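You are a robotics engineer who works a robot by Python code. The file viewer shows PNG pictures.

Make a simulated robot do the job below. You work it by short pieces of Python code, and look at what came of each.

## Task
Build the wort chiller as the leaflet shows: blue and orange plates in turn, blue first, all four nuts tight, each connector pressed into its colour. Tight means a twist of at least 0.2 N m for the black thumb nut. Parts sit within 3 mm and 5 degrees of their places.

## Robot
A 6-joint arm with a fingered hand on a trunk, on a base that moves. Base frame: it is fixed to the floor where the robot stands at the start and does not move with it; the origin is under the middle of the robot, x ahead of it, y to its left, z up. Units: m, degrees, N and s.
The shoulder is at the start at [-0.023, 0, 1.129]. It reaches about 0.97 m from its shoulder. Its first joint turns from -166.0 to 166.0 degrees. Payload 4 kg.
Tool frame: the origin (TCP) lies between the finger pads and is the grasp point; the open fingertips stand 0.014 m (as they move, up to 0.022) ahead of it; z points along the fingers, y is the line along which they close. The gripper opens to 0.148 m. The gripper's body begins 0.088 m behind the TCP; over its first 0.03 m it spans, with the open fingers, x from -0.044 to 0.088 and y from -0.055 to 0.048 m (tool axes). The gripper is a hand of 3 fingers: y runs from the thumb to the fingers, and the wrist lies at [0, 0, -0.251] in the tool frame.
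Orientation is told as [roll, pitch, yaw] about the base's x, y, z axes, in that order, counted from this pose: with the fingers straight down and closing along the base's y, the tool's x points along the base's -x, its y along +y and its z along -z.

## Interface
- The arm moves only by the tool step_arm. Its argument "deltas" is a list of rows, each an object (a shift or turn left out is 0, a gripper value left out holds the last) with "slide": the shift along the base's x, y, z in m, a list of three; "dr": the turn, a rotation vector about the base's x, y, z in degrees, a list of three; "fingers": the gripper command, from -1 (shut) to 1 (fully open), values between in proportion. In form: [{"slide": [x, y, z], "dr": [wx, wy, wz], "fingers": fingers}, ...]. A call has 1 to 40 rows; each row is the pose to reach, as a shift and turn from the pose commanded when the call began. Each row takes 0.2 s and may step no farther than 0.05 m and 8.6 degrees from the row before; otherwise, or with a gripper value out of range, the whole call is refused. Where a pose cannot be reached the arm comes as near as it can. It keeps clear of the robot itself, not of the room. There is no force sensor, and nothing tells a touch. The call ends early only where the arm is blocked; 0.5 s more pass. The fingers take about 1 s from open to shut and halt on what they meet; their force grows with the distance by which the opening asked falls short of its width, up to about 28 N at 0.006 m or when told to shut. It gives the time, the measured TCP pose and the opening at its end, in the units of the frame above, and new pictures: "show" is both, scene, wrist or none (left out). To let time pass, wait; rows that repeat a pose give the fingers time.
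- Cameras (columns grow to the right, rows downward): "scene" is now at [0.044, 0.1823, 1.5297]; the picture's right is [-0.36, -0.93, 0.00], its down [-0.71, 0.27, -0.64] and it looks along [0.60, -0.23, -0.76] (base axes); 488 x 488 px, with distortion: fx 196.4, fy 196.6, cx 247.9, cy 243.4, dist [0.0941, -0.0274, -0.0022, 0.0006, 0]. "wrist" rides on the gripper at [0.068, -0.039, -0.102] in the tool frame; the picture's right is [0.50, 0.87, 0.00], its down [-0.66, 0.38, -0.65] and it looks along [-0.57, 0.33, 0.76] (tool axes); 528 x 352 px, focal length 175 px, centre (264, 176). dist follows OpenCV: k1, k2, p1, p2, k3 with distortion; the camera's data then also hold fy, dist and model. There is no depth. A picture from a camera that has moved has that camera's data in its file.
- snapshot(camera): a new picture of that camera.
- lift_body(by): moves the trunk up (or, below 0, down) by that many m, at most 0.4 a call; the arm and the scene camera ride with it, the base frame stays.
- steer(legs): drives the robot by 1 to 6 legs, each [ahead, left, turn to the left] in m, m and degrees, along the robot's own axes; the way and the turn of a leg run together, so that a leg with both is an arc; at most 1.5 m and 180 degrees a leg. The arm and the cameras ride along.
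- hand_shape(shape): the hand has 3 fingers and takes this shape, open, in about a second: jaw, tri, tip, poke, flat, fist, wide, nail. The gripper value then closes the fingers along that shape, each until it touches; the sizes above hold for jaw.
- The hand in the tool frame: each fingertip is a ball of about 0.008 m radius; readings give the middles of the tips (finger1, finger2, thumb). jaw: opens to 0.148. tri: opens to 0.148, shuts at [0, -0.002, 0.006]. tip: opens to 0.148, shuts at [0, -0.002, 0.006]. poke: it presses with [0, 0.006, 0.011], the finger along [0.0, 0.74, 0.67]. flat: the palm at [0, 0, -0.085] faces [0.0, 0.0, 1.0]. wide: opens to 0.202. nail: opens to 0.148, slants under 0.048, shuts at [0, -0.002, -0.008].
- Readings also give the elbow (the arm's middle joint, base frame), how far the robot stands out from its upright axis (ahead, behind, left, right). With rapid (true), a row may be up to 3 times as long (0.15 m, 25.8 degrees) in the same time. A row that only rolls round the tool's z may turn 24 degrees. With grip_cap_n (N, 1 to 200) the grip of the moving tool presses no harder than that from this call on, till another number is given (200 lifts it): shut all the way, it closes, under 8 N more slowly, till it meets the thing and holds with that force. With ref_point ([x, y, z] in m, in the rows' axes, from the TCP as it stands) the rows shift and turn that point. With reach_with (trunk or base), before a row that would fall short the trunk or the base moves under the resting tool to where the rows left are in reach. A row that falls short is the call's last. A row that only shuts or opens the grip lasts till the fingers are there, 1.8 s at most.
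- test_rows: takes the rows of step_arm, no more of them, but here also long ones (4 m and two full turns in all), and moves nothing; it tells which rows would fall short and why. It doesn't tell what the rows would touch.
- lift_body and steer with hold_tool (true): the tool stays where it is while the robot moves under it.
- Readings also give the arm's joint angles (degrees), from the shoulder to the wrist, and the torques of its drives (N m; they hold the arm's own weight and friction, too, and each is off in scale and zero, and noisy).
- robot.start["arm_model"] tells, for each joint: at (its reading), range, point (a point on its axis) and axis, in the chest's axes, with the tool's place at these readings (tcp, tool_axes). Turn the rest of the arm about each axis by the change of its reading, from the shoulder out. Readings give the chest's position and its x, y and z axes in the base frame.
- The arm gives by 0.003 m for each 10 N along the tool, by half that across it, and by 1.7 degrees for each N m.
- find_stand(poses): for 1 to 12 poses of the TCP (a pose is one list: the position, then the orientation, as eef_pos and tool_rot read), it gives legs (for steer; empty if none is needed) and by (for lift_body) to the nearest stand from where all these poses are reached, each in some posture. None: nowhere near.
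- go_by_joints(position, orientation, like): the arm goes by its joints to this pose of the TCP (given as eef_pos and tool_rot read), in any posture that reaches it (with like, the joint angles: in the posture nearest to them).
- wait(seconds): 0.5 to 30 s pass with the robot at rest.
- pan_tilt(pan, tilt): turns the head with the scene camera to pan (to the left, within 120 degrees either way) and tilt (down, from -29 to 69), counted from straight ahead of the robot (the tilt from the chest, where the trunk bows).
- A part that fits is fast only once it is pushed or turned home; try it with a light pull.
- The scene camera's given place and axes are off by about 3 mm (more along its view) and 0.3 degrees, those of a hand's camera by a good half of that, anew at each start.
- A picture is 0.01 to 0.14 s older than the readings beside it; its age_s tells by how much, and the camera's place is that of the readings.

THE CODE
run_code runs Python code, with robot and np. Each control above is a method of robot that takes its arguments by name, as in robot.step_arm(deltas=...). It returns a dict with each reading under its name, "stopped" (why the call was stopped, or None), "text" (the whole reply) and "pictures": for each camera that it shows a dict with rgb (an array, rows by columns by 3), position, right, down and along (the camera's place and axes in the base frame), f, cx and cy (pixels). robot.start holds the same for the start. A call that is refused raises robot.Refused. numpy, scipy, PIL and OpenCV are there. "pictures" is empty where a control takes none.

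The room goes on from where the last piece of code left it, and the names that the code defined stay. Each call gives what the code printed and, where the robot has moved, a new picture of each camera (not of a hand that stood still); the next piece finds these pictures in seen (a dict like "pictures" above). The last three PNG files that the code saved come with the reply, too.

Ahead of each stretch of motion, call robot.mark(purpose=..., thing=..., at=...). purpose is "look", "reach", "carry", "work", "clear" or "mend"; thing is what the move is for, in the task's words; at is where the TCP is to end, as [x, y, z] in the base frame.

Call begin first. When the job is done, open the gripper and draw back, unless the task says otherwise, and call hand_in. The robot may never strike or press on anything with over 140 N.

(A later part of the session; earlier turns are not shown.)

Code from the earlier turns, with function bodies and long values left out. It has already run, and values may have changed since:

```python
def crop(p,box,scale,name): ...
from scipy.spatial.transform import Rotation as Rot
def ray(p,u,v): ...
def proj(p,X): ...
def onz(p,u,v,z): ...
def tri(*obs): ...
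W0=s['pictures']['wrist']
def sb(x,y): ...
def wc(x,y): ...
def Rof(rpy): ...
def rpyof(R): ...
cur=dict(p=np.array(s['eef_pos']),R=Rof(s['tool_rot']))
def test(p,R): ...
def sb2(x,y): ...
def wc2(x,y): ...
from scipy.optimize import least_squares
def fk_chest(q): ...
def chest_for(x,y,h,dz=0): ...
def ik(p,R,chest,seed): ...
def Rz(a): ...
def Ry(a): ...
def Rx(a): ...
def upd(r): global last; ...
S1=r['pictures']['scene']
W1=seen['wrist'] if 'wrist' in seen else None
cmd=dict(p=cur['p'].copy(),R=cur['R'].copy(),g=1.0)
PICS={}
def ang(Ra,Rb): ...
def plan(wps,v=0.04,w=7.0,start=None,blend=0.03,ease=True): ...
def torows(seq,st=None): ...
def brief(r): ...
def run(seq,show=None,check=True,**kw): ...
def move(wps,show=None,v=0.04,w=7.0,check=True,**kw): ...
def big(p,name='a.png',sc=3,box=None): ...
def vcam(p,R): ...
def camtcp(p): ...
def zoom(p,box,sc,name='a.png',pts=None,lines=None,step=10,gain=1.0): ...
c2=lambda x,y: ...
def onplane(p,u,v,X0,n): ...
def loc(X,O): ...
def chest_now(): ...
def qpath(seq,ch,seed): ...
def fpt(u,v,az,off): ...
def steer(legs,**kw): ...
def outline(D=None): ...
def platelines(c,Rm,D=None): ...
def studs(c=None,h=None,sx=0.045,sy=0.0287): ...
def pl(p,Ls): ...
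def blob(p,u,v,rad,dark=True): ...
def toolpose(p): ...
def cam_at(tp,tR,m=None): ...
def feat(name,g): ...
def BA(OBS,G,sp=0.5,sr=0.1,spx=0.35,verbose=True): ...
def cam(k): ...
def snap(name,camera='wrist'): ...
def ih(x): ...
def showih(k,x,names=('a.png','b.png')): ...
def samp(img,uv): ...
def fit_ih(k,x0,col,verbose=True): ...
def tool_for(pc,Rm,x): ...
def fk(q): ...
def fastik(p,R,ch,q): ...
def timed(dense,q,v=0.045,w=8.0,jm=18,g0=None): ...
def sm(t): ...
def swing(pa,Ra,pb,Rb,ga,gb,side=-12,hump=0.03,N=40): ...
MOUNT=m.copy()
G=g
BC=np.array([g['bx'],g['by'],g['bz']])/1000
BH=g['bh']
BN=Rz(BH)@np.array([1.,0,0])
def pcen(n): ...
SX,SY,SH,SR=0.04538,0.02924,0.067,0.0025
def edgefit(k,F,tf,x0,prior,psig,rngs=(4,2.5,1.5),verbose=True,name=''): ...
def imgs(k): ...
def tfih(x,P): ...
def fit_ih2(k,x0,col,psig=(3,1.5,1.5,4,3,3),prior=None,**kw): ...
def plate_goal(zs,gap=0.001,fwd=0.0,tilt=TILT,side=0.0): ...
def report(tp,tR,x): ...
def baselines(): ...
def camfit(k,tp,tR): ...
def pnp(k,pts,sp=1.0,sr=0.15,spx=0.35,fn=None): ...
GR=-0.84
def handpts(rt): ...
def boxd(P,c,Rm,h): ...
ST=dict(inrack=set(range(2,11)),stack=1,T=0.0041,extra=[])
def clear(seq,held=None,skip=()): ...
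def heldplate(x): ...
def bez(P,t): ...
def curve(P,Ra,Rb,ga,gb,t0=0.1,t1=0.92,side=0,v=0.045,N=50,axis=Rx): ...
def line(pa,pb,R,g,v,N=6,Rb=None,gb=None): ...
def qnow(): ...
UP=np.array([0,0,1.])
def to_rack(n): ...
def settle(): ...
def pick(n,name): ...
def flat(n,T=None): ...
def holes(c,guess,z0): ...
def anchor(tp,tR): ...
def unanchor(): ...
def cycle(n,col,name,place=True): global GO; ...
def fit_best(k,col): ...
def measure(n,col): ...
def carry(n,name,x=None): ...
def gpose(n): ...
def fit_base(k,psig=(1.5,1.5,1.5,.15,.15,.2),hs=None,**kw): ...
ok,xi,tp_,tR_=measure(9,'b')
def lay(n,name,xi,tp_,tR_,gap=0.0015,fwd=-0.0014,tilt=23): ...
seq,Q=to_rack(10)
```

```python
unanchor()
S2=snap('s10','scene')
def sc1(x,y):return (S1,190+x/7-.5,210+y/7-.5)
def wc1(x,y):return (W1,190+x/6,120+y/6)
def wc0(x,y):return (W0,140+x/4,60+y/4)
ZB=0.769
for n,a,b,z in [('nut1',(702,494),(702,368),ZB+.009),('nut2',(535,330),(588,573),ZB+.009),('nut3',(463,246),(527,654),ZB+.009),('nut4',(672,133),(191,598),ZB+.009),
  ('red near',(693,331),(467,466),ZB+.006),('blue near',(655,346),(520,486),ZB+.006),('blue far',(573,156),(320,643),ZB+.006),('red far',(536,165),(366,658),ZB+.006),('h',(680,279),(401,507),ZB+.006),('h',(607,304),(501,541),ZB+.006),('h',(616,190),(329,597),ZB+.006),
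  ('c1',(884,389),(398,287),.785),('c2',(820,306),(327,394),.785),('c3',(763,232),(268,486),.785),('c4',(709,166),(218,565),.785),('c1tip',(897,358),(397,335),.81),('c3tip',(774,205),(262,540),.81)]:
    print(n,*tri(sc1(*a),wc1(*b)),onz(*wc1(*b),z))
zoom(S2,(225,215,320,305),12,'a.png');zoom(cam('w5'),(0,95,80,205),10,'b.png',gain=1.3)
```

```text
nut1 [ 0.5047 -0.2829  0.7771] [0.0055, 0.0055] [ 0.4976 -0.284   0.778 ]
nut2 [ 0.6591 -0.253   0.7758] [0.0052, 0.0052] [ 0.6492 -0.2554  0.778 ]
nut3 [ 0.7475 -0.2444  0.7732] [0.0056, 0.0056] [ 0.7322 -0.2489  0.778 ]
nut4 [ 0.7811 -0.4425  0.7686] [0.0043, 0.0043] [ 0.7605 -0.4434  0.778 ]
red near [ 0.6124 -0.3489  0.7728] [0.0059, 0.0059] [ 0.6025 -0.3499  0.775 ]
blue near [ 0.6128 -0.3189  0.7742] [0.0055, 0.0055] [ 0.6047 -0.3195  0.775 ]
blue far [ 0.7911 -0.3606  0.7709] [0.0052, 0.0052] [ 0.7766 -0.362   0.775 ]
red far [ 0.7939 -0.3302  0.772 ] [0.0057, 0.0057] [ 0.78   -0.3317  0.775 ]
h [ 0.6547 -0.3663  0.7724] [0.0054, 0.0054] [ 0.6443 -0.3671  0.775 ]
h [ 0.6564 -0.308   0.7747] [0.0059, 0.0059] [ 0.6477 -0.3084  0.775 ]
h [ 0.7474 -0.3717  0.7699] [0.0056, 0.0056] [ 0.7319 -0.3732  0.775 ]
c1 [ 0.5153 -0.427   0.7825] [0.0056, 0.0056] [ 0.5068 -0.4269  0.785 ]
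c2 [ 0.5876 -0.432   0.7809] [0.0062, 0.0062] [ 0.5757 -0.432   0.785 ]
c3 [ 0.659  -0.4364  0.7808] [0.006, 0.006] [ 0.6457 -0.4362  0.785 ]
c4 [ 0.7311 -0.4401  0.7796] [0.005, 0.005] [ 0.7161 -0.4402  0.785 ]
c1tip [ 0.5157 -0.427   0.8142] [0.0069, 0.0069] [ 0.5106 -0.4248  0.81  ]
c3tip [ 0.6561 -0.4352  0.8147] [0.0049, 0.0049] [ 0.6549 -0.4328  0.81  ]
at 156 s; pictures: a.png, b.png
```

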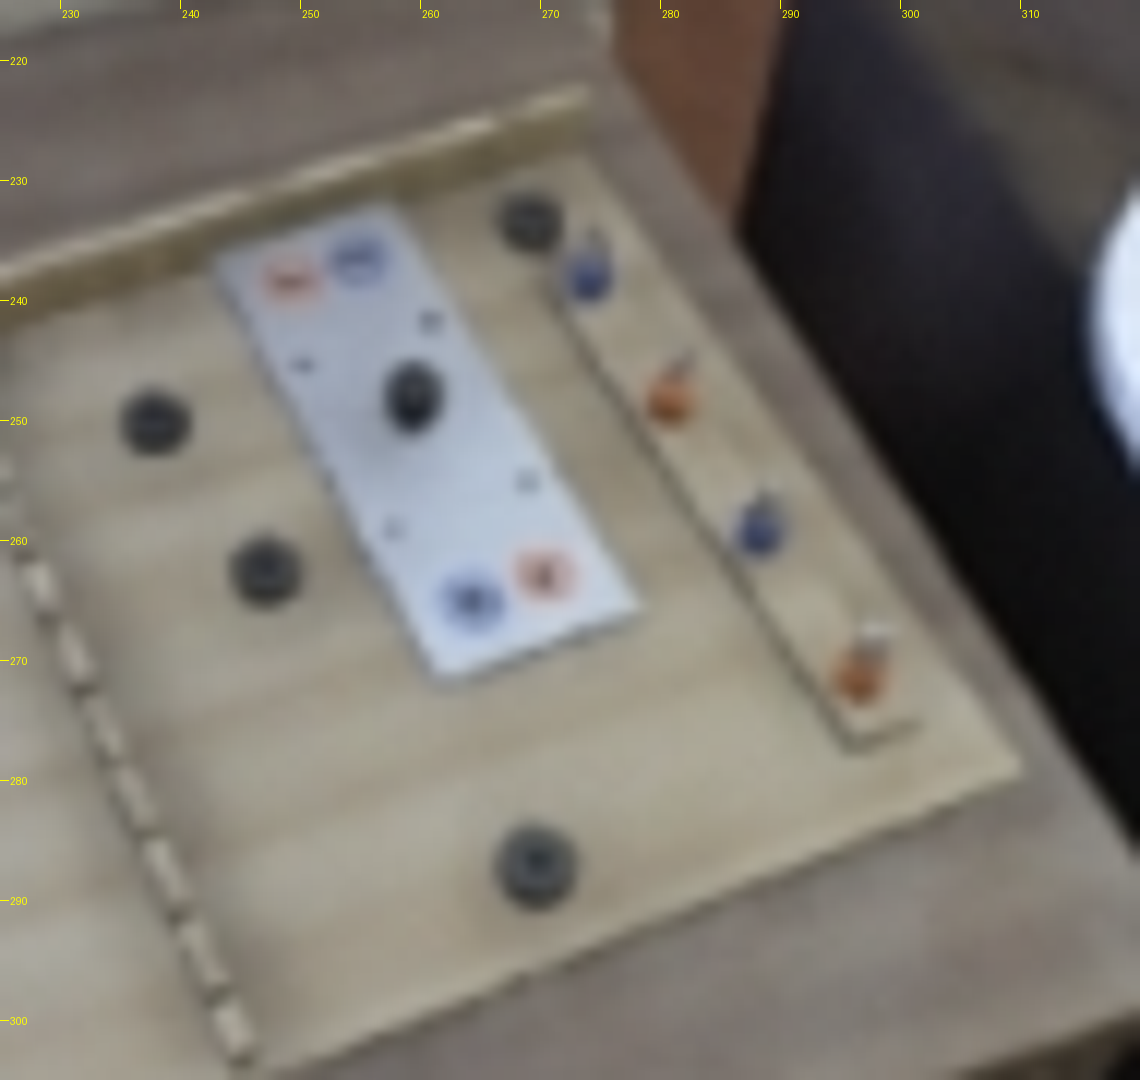

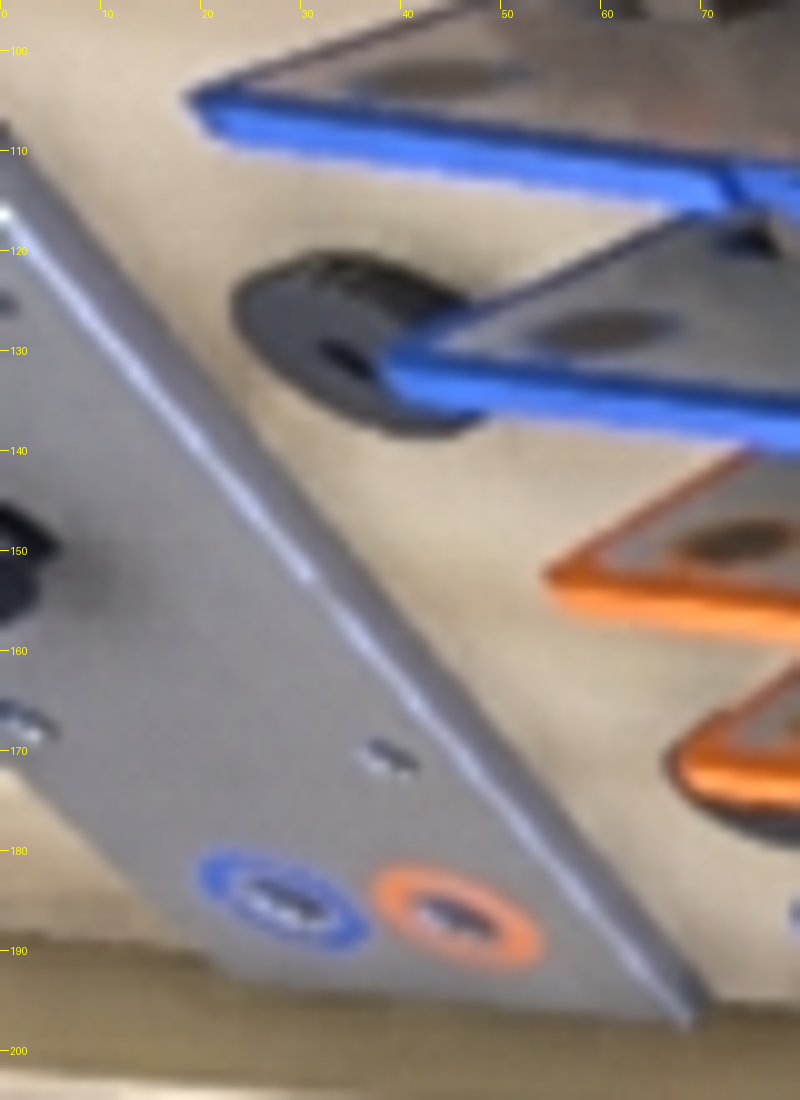

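```python
c=cam('w5');print([onz(c,*q,0.777) for q in[(28.3,185),(45.7,186.7),(38.8,170.8)]]);c=cam('w2');print([onz(c,*q,0.778) for q in[(33.3,59.3),(55,123.3)]])
RK=Rof([0,0,52])
tgt=np.array([0.66,-0.385,0.905]);A=cmd['p']
D=curve([A,A*[1,1,0]+UP*0.95-BN*0.01,tgt+[0,0.12,0.05],tgt],cmd['R'],RK,cmd['g'],-0.3,t0=0.12,t1=0.92,side=-8,v=0.045)
seq,Q=timed(D,qnow(),w=7.5,jm=16);print(len(seq),clear(seq),Q[:,4].min(),Q[:,5].min(),Q[-1].round(0))
robot.mark(purpose='reach',thing='cover plate',at=[0.695,-0.341,0.80])
r=run(seq);settle();c=snap('k1');zoom(c,(0,0,528,352),3,step=50)
```

```text
[array([ 0.7761, -0.362 ,  0.777 ]), array([ 0.7781, -0.3317,  0.777 ]), array([ 0.7364, -0.3152,  0.777 ])]
[array([ 0.6529, -0.2595,  0.778 ]), array([ 0.739 , -0.2514,  0.778 ])]
17 stud:29 stud:40 stud:57 stud:83 stack:102 stack:125 table:150 table:152 table:153 table:153 table:153 table:153 table:151 table:148 table:144 table:135 table:128 17.79701623133871 -161.7975444745983 [  13.   39.   86.    2.   48. -162.]
t=160.3 p=[0.6595, -0.3838, 0.9051] rot=[-0.2, 0.0, 52.2] gap=0.0509 q=[13.1, 39.0, 0.0, 86.2, 2.3, 47.4, -162.0] stopped=None err mm [-0.5  1.2  0.1] deg 0.28
at 160 s; pictures: scene, wrist, a.png
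```

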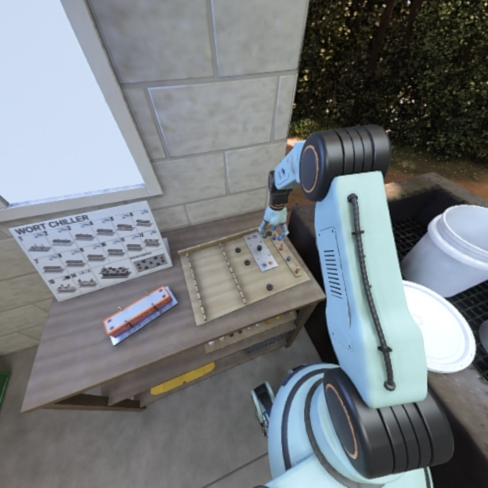

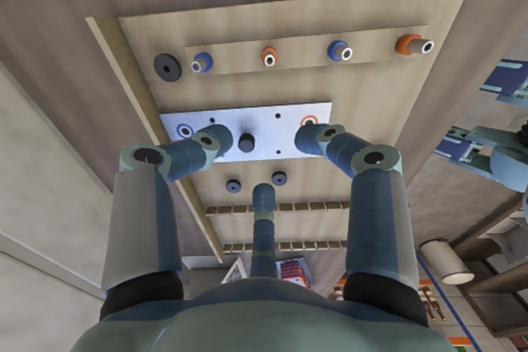

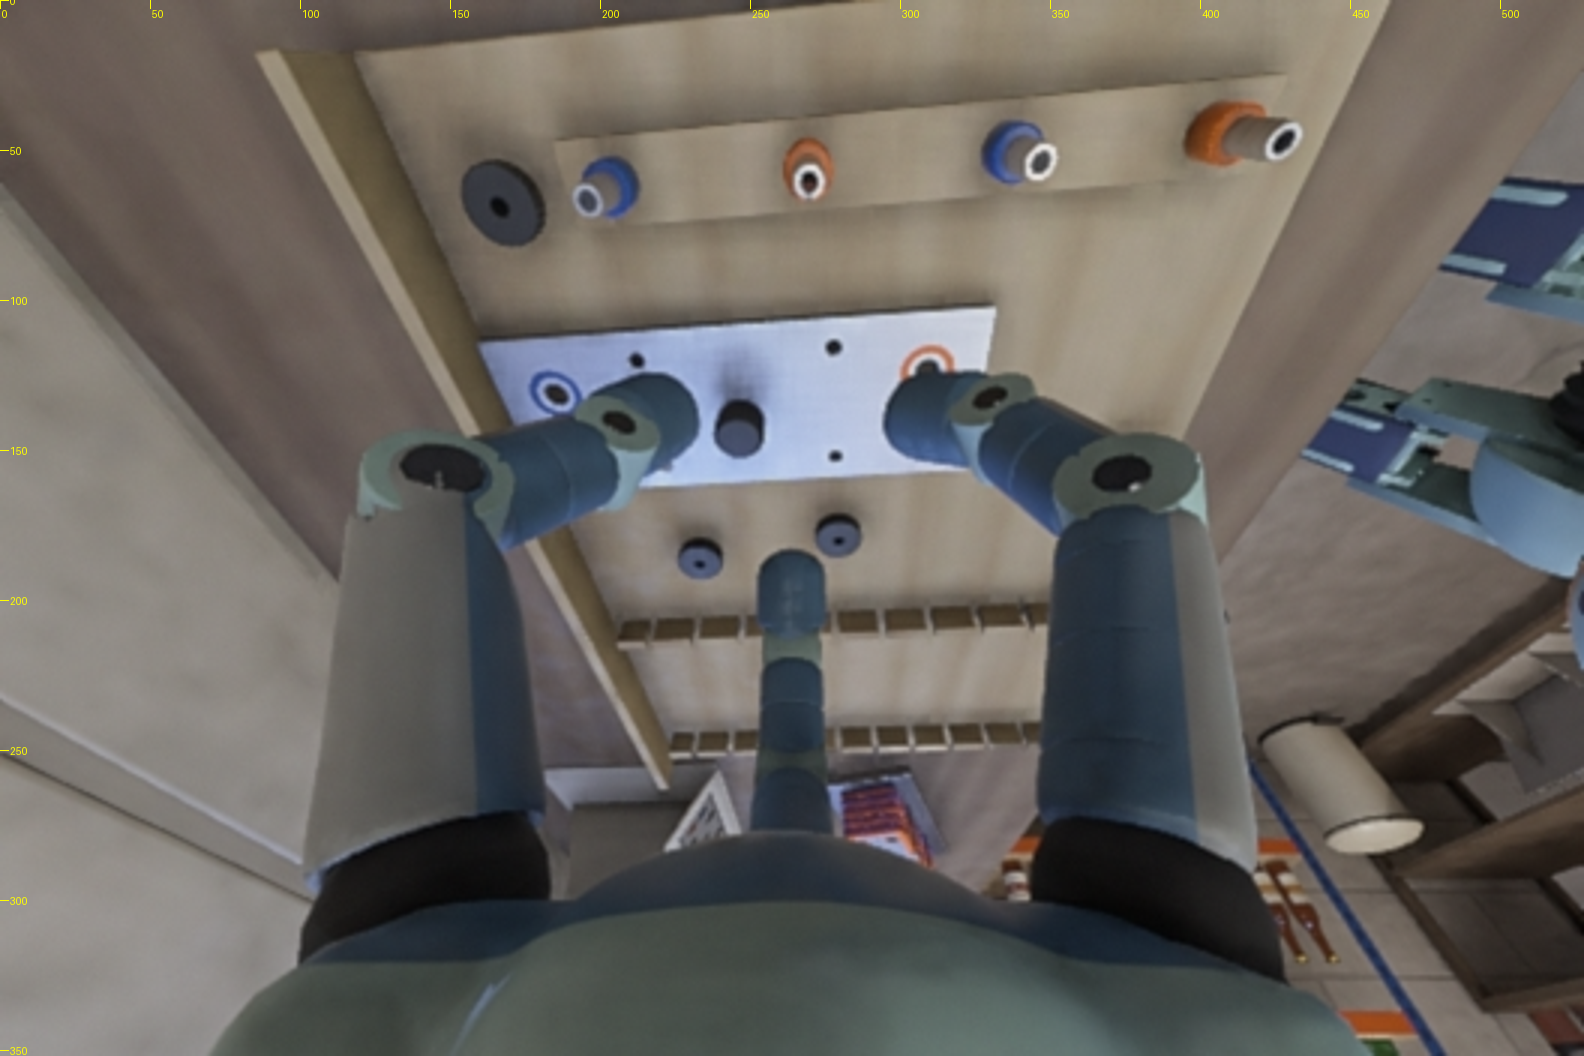

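```python
r=upd(robot.hand_shape(shape='tri'));cmd['g']=1.0;print(brief(r),r['fingertips']);settle()
c=snap('k2');zoom(c,(140,20,350,200),7,'a.png');zoom(c,(300,10,450,100),9,'b.png');zoom(c,(0,0,528,352),2,'c.png',step=50)
```

```text
t=161.2 p=[0.6595, -0.3836, 0.9051] rot=[-0.3, 0.0, 52.2] gap=0.1391 q=[13.0, 38.9, 0.0, 86.3, 2.2, 47.3, -161.9] stopped=None [[0.0699, 0.0415, 0.007], [-0.0705, 0.0406, 0.006], [0.0, -0.0807, 0.0051]]
at 161 s; pictures: scene, wrist, a.png, b.png, c.png
```

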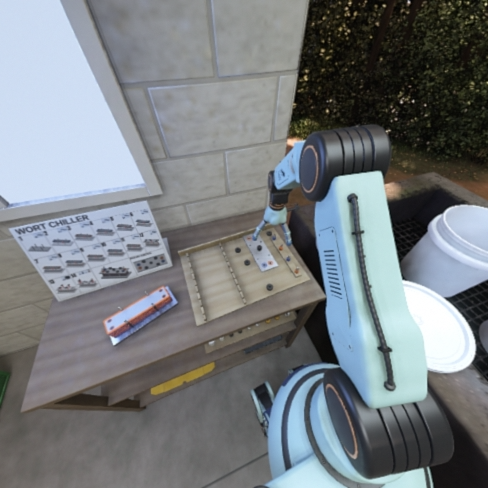

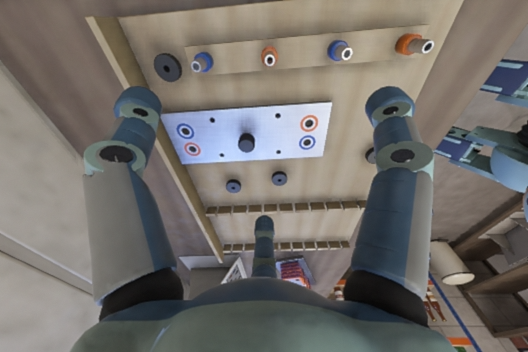

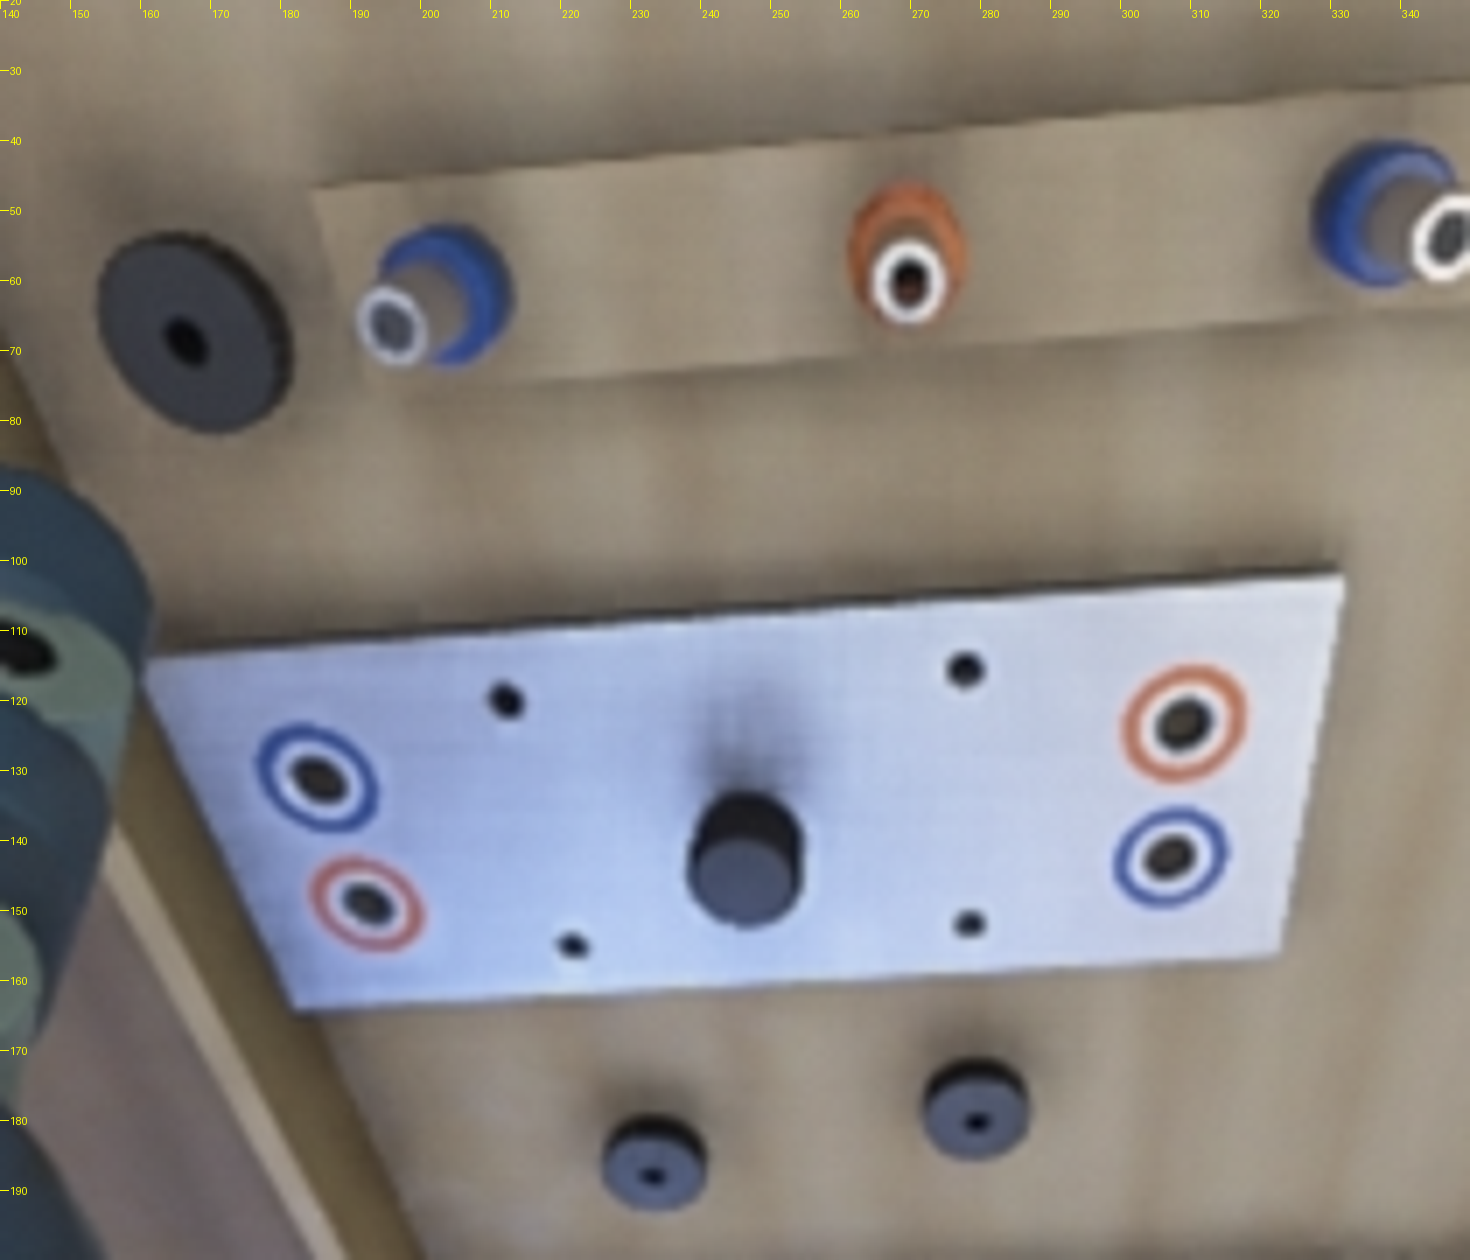

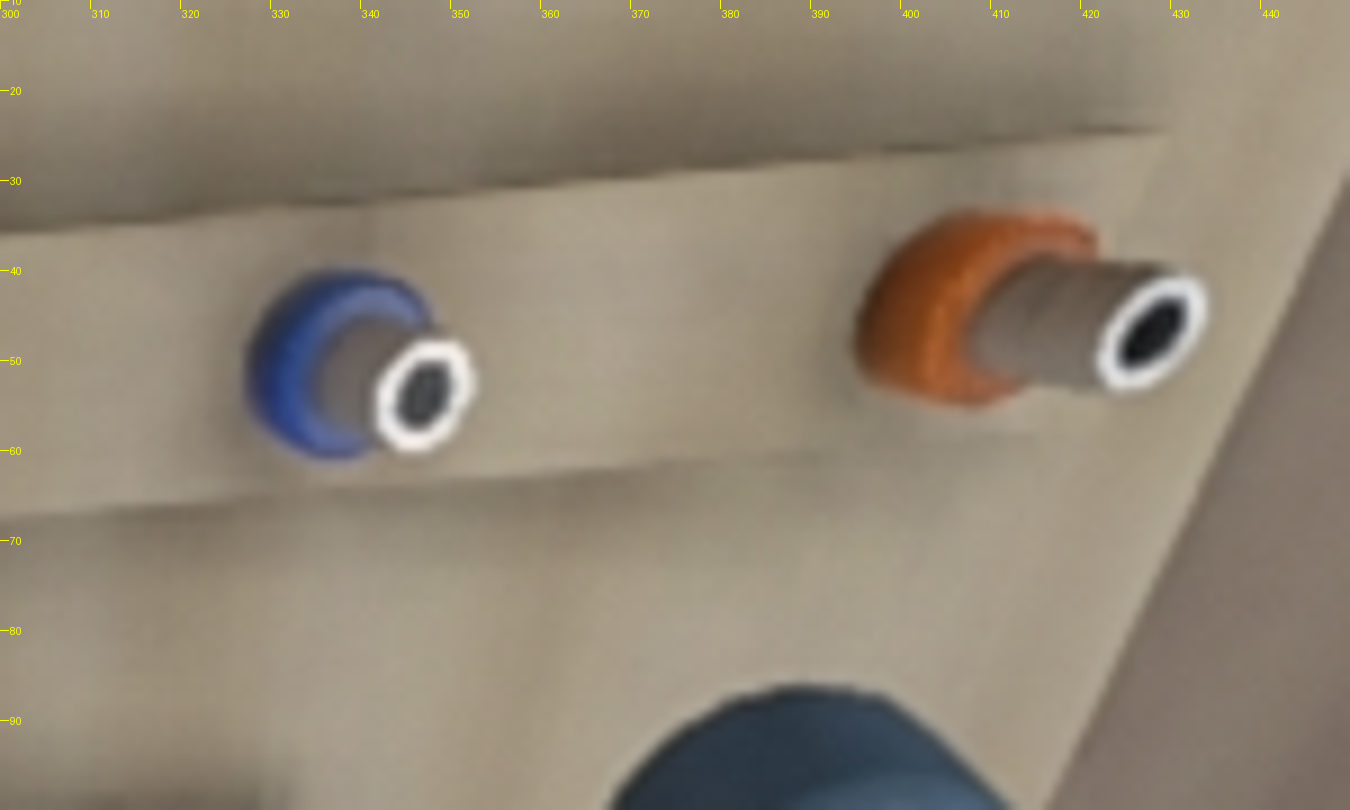

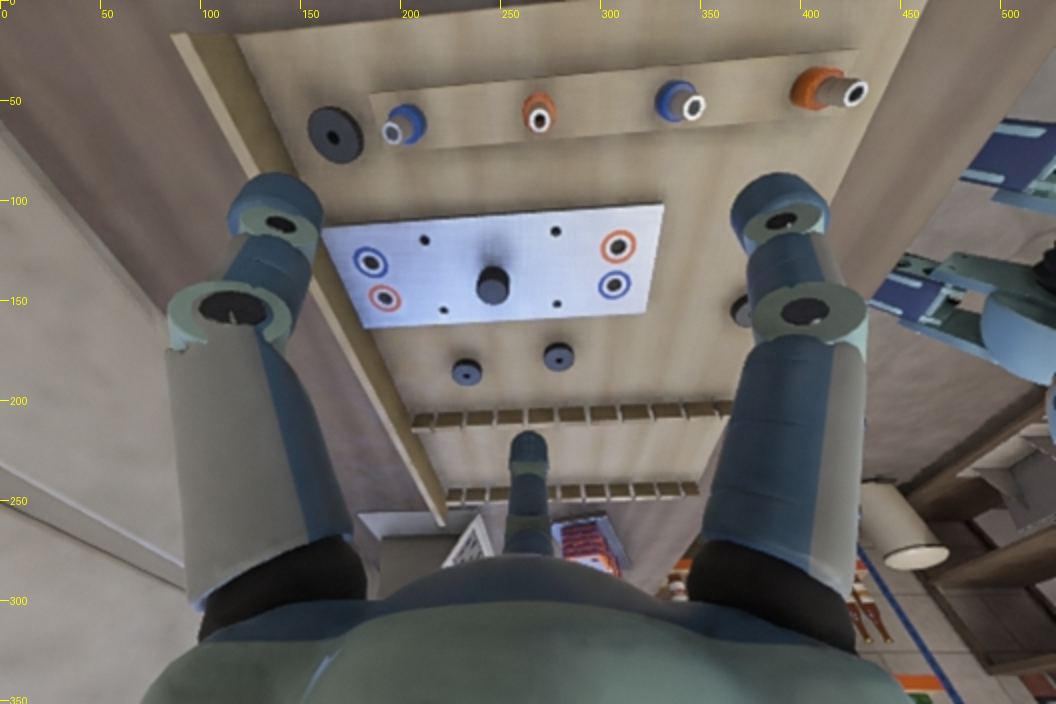

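```python
k2=cam('k2')
def covpts(k,guess,rads):
    c=cam(k);return {n:blob(c,*guess[n],rads[n[0]])[:2] for n in guess}
# cover frame: u along its length (+ far end on the board), v to the left of u
gs={'h+-':(212.3,120),'h--':(277.9,115.7),'h++':(221.9,155),'h-+':(278.6,152),'p+-':(185.6,131.3),'p--':(309.1,123.4),'p++':(192.7,149.1),'p-+':(307,142.4)}
CK={'k2':covpts('k2',gs,dict(h=4,p=4.6))};print(CK)
CK['k2'].update({'c--':(332.2,102),'c-+':(323,156.3),'c++':(182,164.3)})
CD=dict(h=(SX,SY),p=(0.0888,0.0152),c=(0.1147,0.039))
def cpt(n,D=CD):return np.array([D[n[0]][0]*(1 if n[1]=='+' else -1),D[n[0]][1]*(1 if n[2]=='+' else -1),0])
def f(x):
    D=dict(h=(SX,SY),p=x[4:6]/1000,c=x[6:8]/1000)
    return (proj(k2,np.array([x[:3]/1000+Rz(x[3])@cpt(n,D) for n in CK['k2']]))-np.array(list(CK['k2'].values()))).ravel()
r=least_squares(f,[695,-341,776,-4,88.8,15.2,114,39]);print(r.x.round(2),r.fun.round(2))
w5=cam('w5');w2=cam('w2')
print('ports',tri((k2,*CK['k2']['p+-']),(w5,28.3,185)),tri((k2,*CK['k2']['p++']),(w5,45.7,186.7)),tri((k2,*CK['k2']['h++']),(w5,38.8,170.8)))
print('nut2',tri((k2,279.5,180.2),(w2,33.3,59.3)),'nut3',tri((k2,233.3,187.9),(w2,55,123.3)))
for z in(0.776,0.778):print('nut4',onz(k2,166.5,68.7,z),[onz(k2,*q,z) for q in[(153.7,65),(180.5,71)]])
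CC=r.x[:3]/1000;CH=r.x[3];CD['p']=r.x[4:6]/1000;CD['c']=r.x[6:8]/1000
for h in (0.015,0.02,0.025,0.03):print(h,proj(k2,CC+[0,0,h]))
print('knob top width',np.linalg.norm(onz(k2,238,146,CC[2]+.025)-onz(k2,254.7,145.5,CC[2]+.025)))
W1c=dict(W1);W1c['position']=W1['position']+Rof([-0.1,-0.1,-5.3])@MOUNT[:3]/1000
for n,a,b in [('c1',(428,47),(397,335)),('c2',(347.2,53.8),(322,443)),('c3',(269.8,60.2),(262,540)),('c4',(196,66.4),(211,612))]:
    print(n,*tri((k2,*a),(W1c,190+b[0]/6,120+b[1]/6)))
```

```text
{'k2': {'h+-': (np.float64(212.36), np.float64(120.19)), 'h--': (np.float64(277.94), np.float64(115.75)), 'h++': (np.float64(221.92), np.float64(155.19)), 'h-+': (np.float64(278.61), np.float64(152.04)), 'p+-': (np.float64(185.63), np.float64(131.43)), 'p--': (np.float64(309.15), np.float64(123.57)), 'p++': (np.float64(192.65), np.float64(149.17)), 'p-+': (np.float64(307.18), np.float64(142.55))}}
[ 690.54 -340.42  774.14   -3.97   88.76   15.08  116.08   42.31] [ 0.04 -0.06 -0.03 -0.06  0.04  0.09  0.   -0.02 -0.03  0.09 -0.08 -0.08 -0.07  0.13 -0.03 -0.1   0.24  0.06 -0.21  0.06  0.08 -0.11]
ports (array([ 0.7766, -0.3628,  0.7766]), [0.0, 0.0]) (array([ 0.7788, -0.3329,  0.7763]), [0.0001, 0.0001]) (array([ 0.7369, -0.3161,  0.7765]), [0.0, 0.0])
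nut2 (array([ 0.6505, -0.2557,  0.7822]), [0.0003, 0.0003]) nut3 (array([ 0.7352, -0.248 ,  0.782 ]), [0.0001, 0.0001])
nut4 [ 0.7653 -0.4396  0.776 ] [array([ 0.7779, -0.4451,  0.776 ]), array([ 0.7503, -0.4352,  0.776 ])]
nut4 [ 0.7643 -0.4398  0.778 ] [array([ 0.7768, -0.4452,  0.778 ]), array([ 0.7494, -0.4354,  0.778 ])]
0.015 [[246.8521 142.2055]]
0.02 [[246.5709 144.0122]]
0.025 [[246.2808 145.876 ]]
0.03 [[245.9814 147.7995]]
knob top width 0.023027301972101427
c1 [ 0.5069 -0.4262  0.8159] [0.0004, 0.0004]
c2 [ 0.5767 -0.4311  0.8153] [0.0002, 0.0002]
c3 [ 0.6468 -0.4354  0.8178] [0.0012, 0.0012]
c4 [ 0.7169 -0.4397  0.8144] [0.0013, 0.0013]
at 161 s; pictures: none, as the robot has not moved
```

```python
CC=np.array([0.6904,-0.3415,0.7762]);CH=-3.97
kp=CC+[0,0,0.021]
robot.mark(purpose='reach',thing='cover plate',at=kp.tolist())
A=cmd['p'];D=curve([A,kp+UP*0.085,kp+UP*0.03],cmd['R'],RK,1,-0.45,t0=0,t1=0.85,v=0.025)
seq,Q=timed(D,qnow());r=run(seq+[seq[-1]]);settle();print(robot.test_rows(deltas=[dict(slide=[0,0,0])])['text'])
c=snap('k3');zoom(c,(100,40,420,260),5,'a.png',pts=proj(c,np.array([CC+Rz(CH)@cpt(n)*0.992 for n in CK['k2']]+[CC+UP*0.025])))
```

```text
t=163.1 p=[0.6916, -0.3419, 0.8269] rot=[-0.3, 0.0, 52.2] gap=0.0588 q=[8.1, 48.9, 0.0, 80.9, 1.5, 42.6, -156.6] stopped=None err mm [ 1.2 -0.4 -0.3] deg 0.36
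every row is in reach
fingertips at the last pose, as now bent (base frame): [[0.664, -0.353, 0.822], [0.695, -0.313, 0.822], [0.716, -0.361, 0.822]]
at 163 s; pictures: scene, wrist, a.png
```

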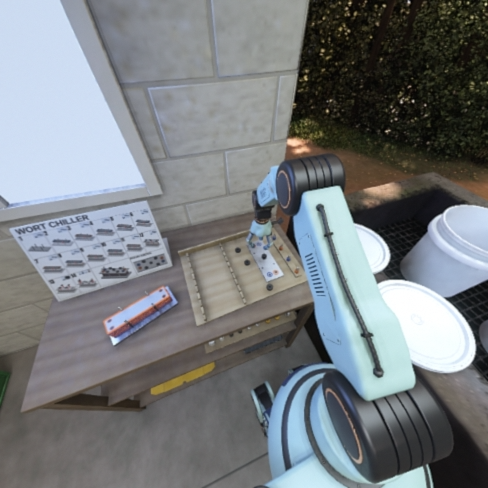

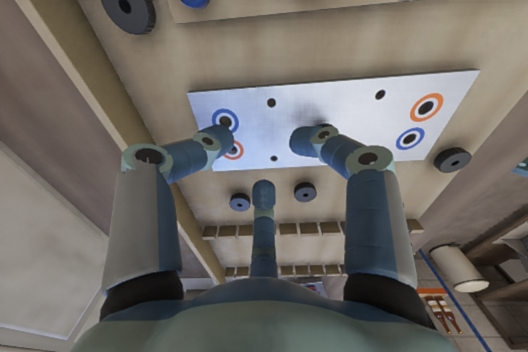

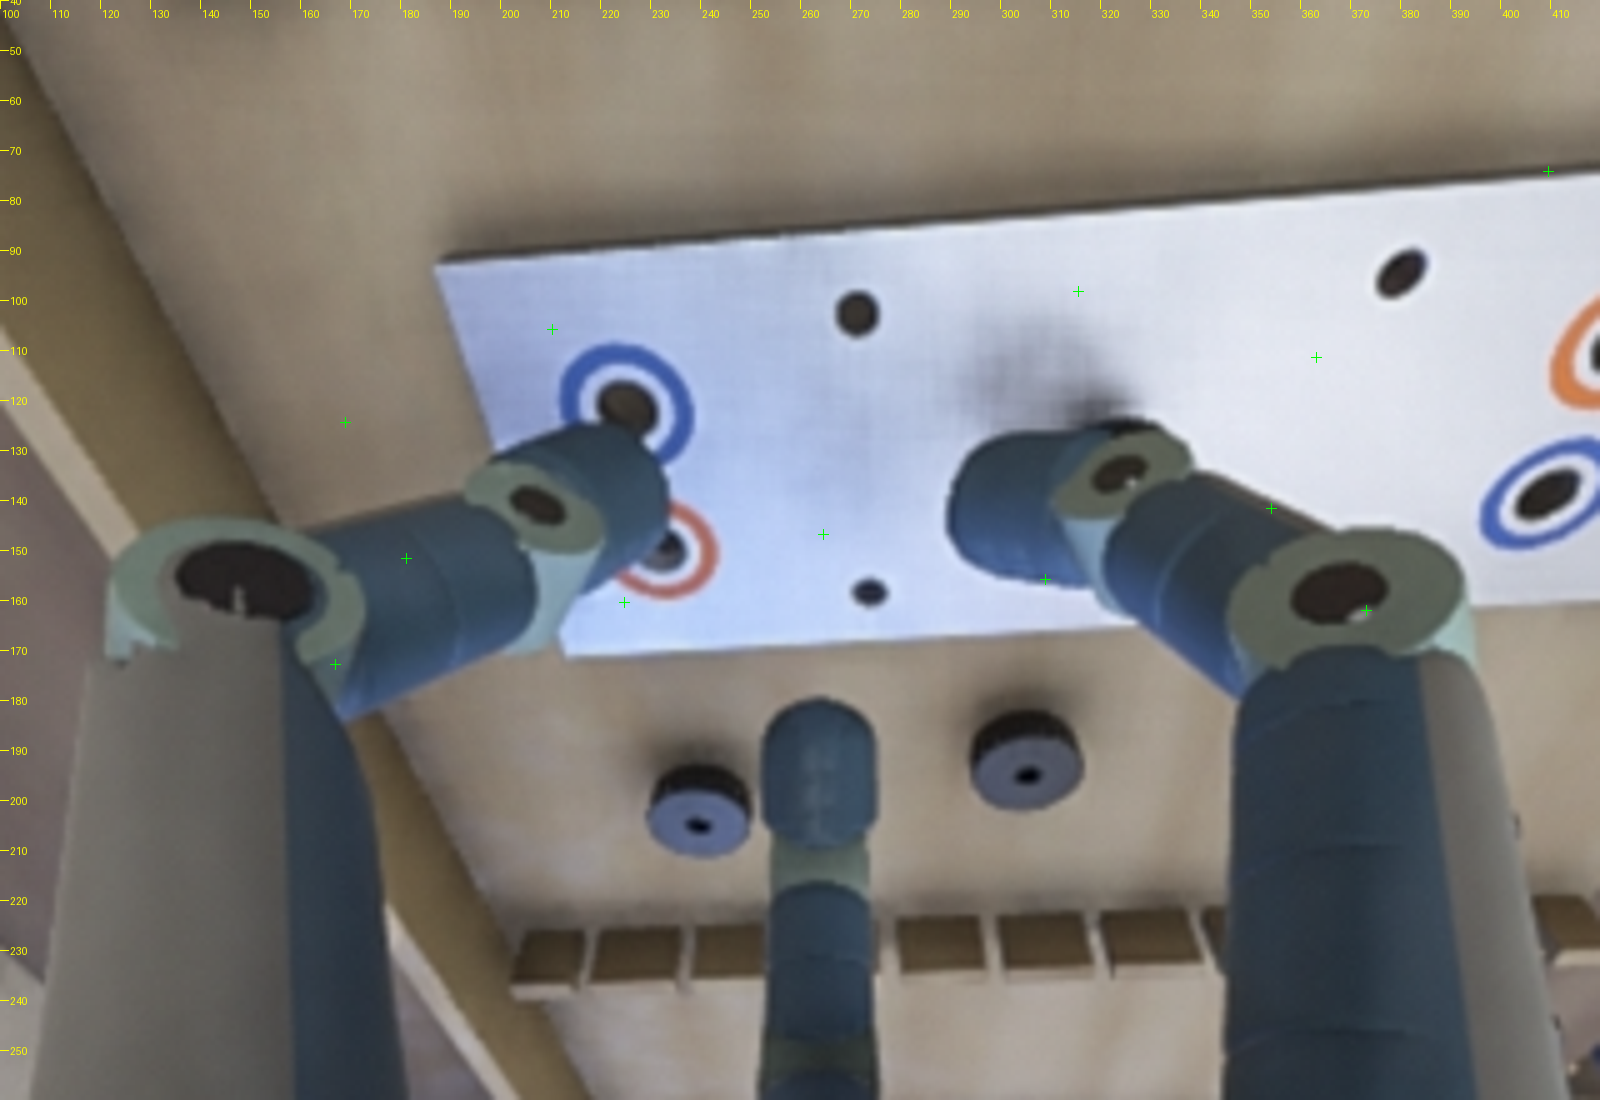

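```python
k3=cam('k3')
gs={'h+-':(271.5,102.6),'h--':(380.3,94.5),'h++':(274,158.3),'p--':(425.5,108),'p-+':(409.6,138.6)}
CK['k3']=covpts('k3',gs,dict(h=7,p=9));print(CK['k3'])
CK['k3'].update({'c+-':(186.7,93),'c++':(213,171.5)})
CD=dict(h=(0.045,0.029),p=(0.088,0.015),c=(0.1151,0.042))
def fitcov(c,pts,x0):
    f=lambda x:(proj(c,np.array([x[:3]/1000+Rz(x[3])@cpt(n,CD) for n in pts]))-np.array(list(pts.values()))).ravel()
    r=least_squares(f,x0,loss='soft_l1');print(r.x.round(2),r.fun.round(1));return r.x[:3]/1000,r.x[3]
fitcov(k2,CK['k2'],[690,-341,776,-4]);CC,CH=fitcov(k3,CK['k3'],[640,-341,776,-4])
NUT={2:np.array([0.6505,-0.2557,0.782]),3:np.array([0.7352,-0.248,0.782]),4:onz(k2,166.5,68.7,0.782)}
print('nuts predicted',proj(k3,np.array(list(NUT.values()))))
print(tri((k3,305.6,195),(k2,279.5,180.2),(w2,33.3,59.3)),tri((k3,239.6,205),(k2,233.3,187.9),(w2,55,123.3)))
S3=snap('sk3','scene');zoom(np.concatenate([S2['rgb'][215:360,90:320],S3['rgb'][215:360,90:320]],0),(0,0,230,290),5,'a.png')
zoom(k3,(380,40,500,190),8,'b.png');zoom(k3,(90,0,230,60),9,'c.png',gain=1.5)
```

```text
{'h+-': (np.float64(271.49), np.float64(102.85)), 'h--': (np.float64(380.23), np.float64(94.81)), 'h++': (np.float64(273.99), np.float64(158.59)), 'p--': (np.float64(425.79), np.float64(107.97)), 'p-+': (np.float64(409.53), np.float64(138.97))}
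[ 690.19 -341.42  776.11   -3.98] [ 0.  -0.1 -0.  -0.1  0.   0.1  0.  -0.  -0.   0.1 -0.1 -0.1 -0.1  0.2 -0.  -0.1  0.2  0.  -0.2  0.1  0.1 -0.1]
[ 637.55 -336.89  776.15   -3.73] [ 0.2  0.   0.  -0.1  0.2 -0.  -0.2  0.  -0.  -0.  -0.3  0.   0.1  0. ]
nuts predicted [[306.2916 194.8618]
 [240.4072 204.8576]
 [126.1588   5.5235]]
(array([ 0.6508, -0.2557,  0.7821]), [0.0006, 0.0002, 0.0006]) (array([ 0.7356, -0.248 ,  0.782 ]), [0.0007, 0.0003, 0.0004])
at 163 s; pictures: a.png, b.png, c.png
```

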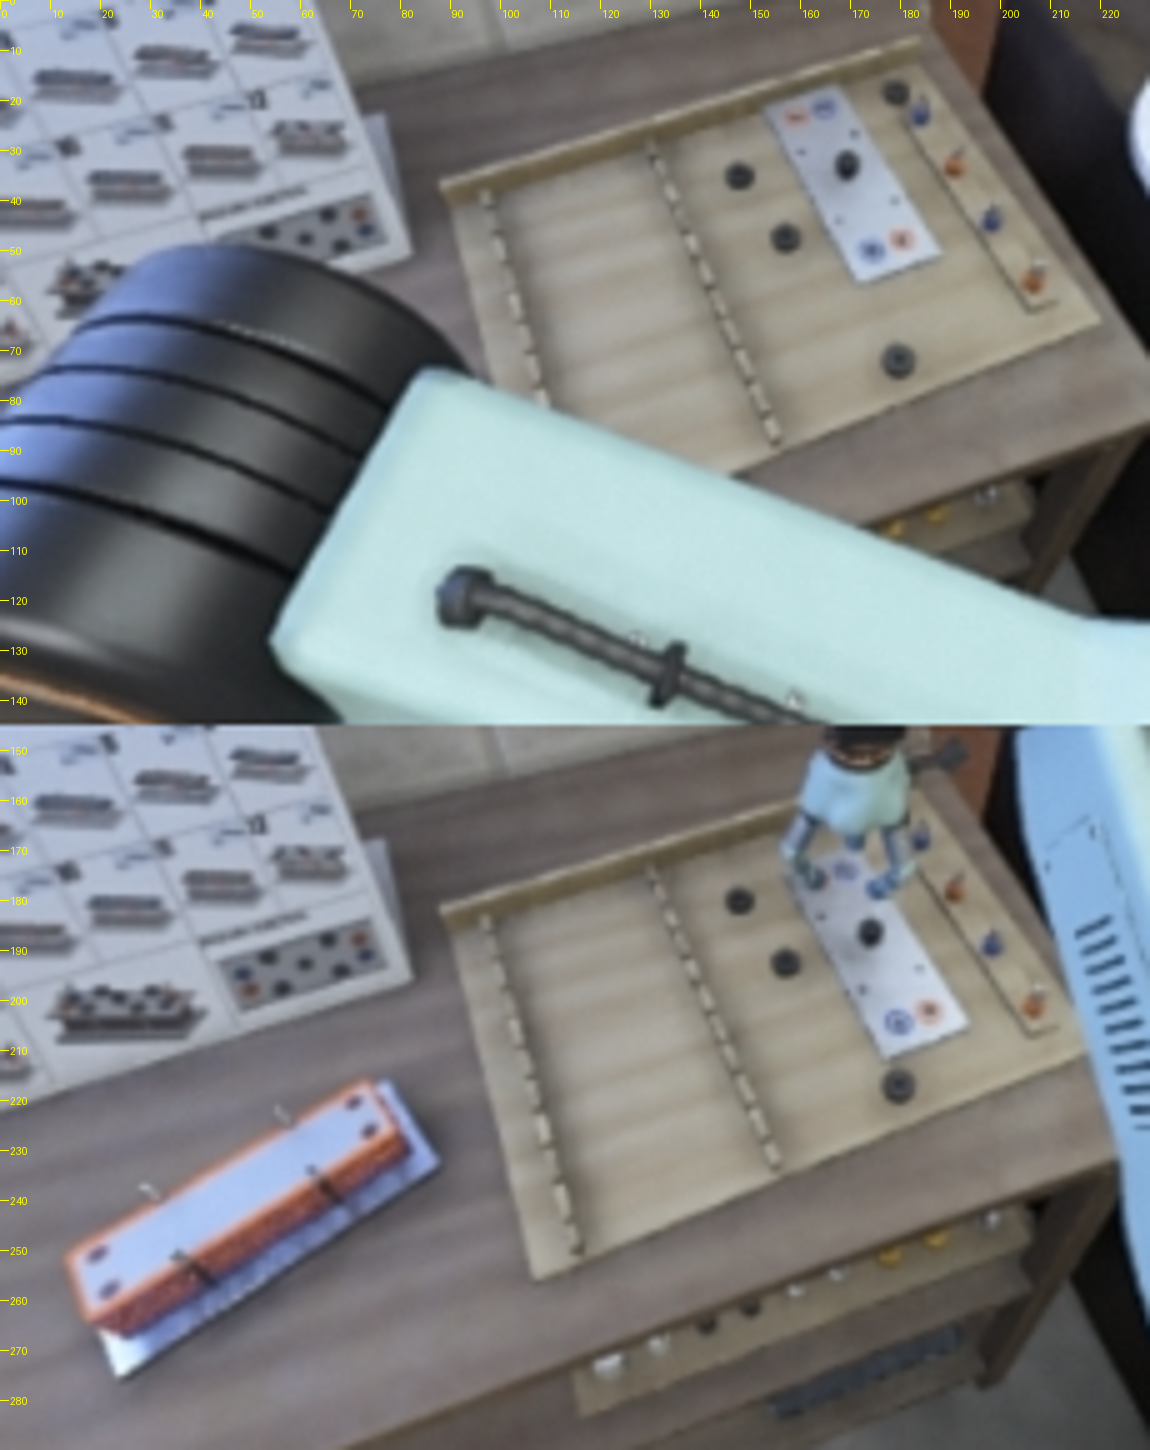

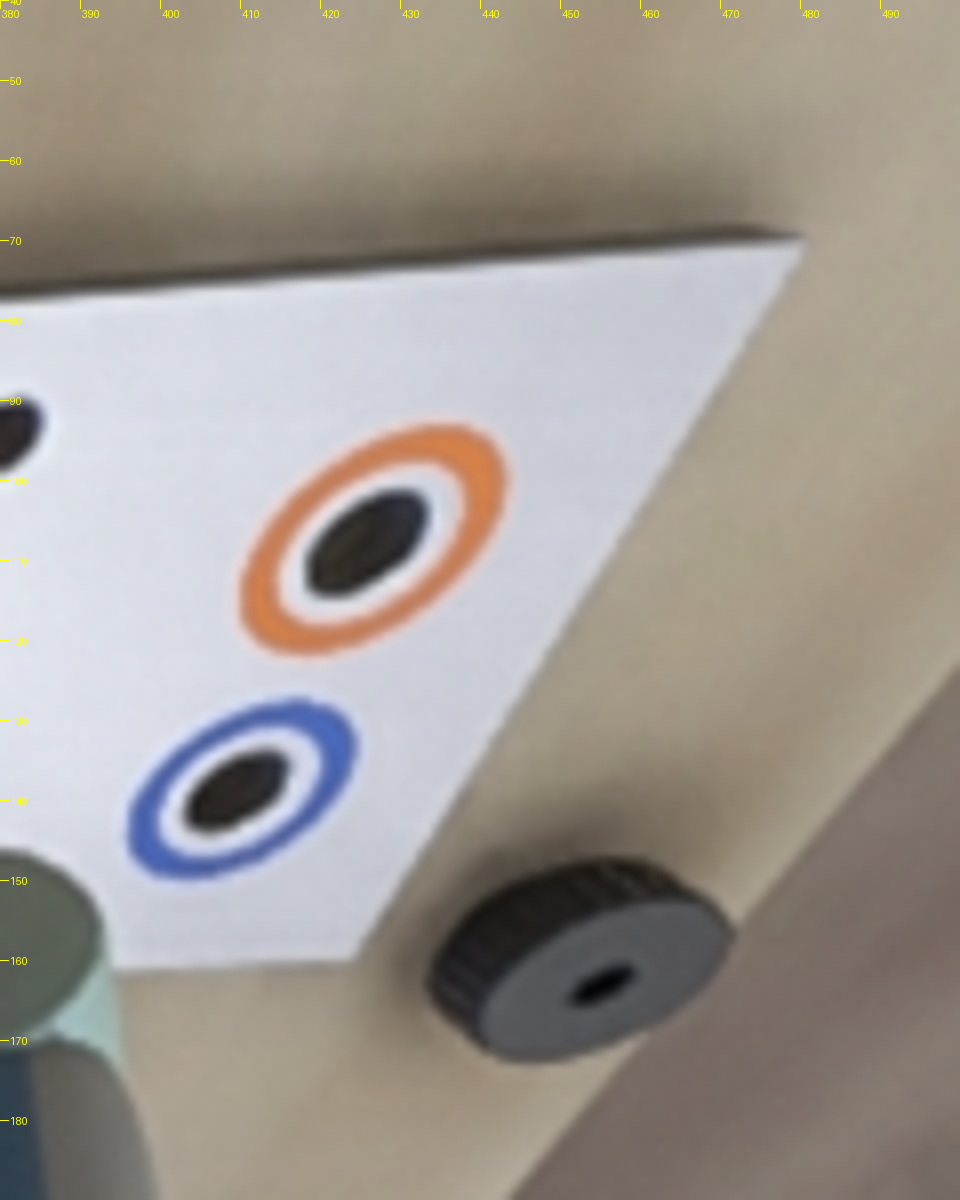

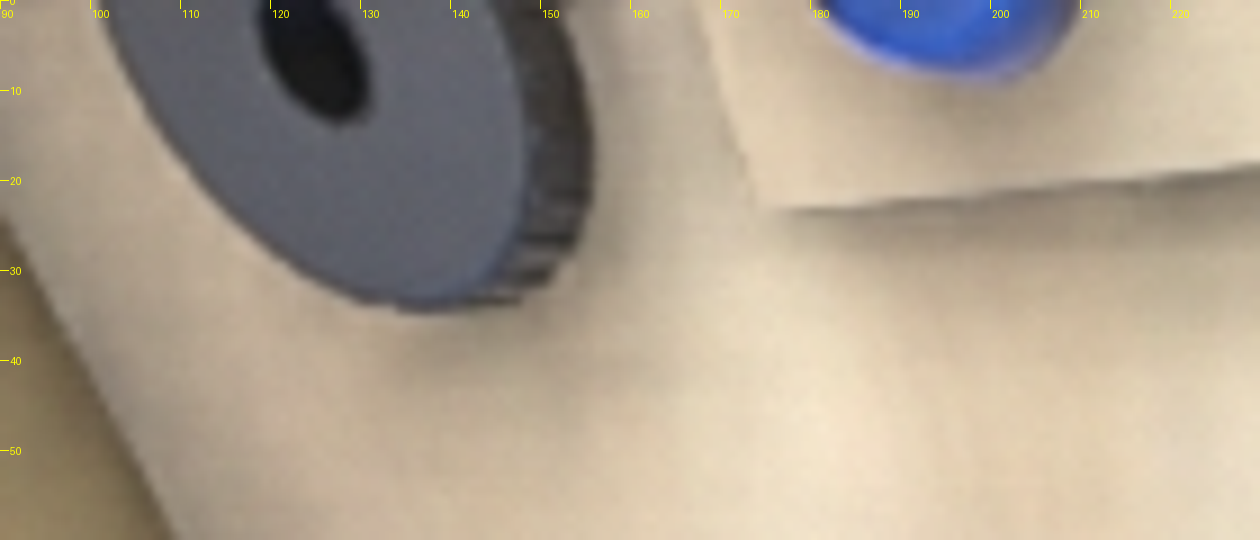

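```python
kp=CC+[0,0,0.021]
robot.mark(purpose='reach',thing='cover plate',at=kp.tolist())
A=cmd['p'];D=curve([A,kp+UP*0.034,kp+UP*0.022],cmd['R'],RK,cmd['g'],-0.45,v=0.02)
seq,Q=timed(D,qnow());r=run(seq);settle();c=snap('k4')
def findcov(k,CC,CH,names,rad=dict(h=0.0045,p=0.006)):
    c=cam(k);out={}
    for n in names:
        Xp=CC+Rz(CH)@cpt(n,CD);u,v=proj(c,Xp)[0]
        if not(5<u<523 and 5<v<347):continue
        b=blob(c,u,v,rad[n[0]]*174.7/((Xp-c['position'])@c['along'])*1.1)
        if b and np.hypot(b[0]-u,b[1]-v)<4:out[n]=b[:2]
    return out
pts=findcov('k4',CC,CH,['h+-','h--','p--','p-+','p+-']);print(pts)
zoom(c,(60,40,460,260),4,'a.png',pts=list(pts.values())+list(proj(c,CC+UP*0.025)))
if len(pts)>=3: C2,H2=fitcov(c,pts,np.r_[CC*1000,CH])
```

```text
t=164.7 p=[0.6376, -0.3374, 0.8207] rot=[-0.3, 0.0, 52.2] gap=0.0392 q=[8.8, 43.8, 0.0, 94.5, 2.0, 34.0, -157.9] stopped=None err mm [ 0.1 -0.5  1.5] deg 0.36
{'h+-': (np.float64(207.26), np.float64(108.76)), 'h--': (np.float64(316.71), np.float64(100.56)), 'p--': (np.float64(366.38), np.float64(113.87)), 'p+-': (np.float64(164.91), np.float64(127.73))}
[ 637.84 -337.65  776.39   -3.76] [ 0.1 -0.1  0.1 -0.  -0.1  0.  -0.1  0.1]
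at 165 s; pictures: scene, wrist, a.png
```

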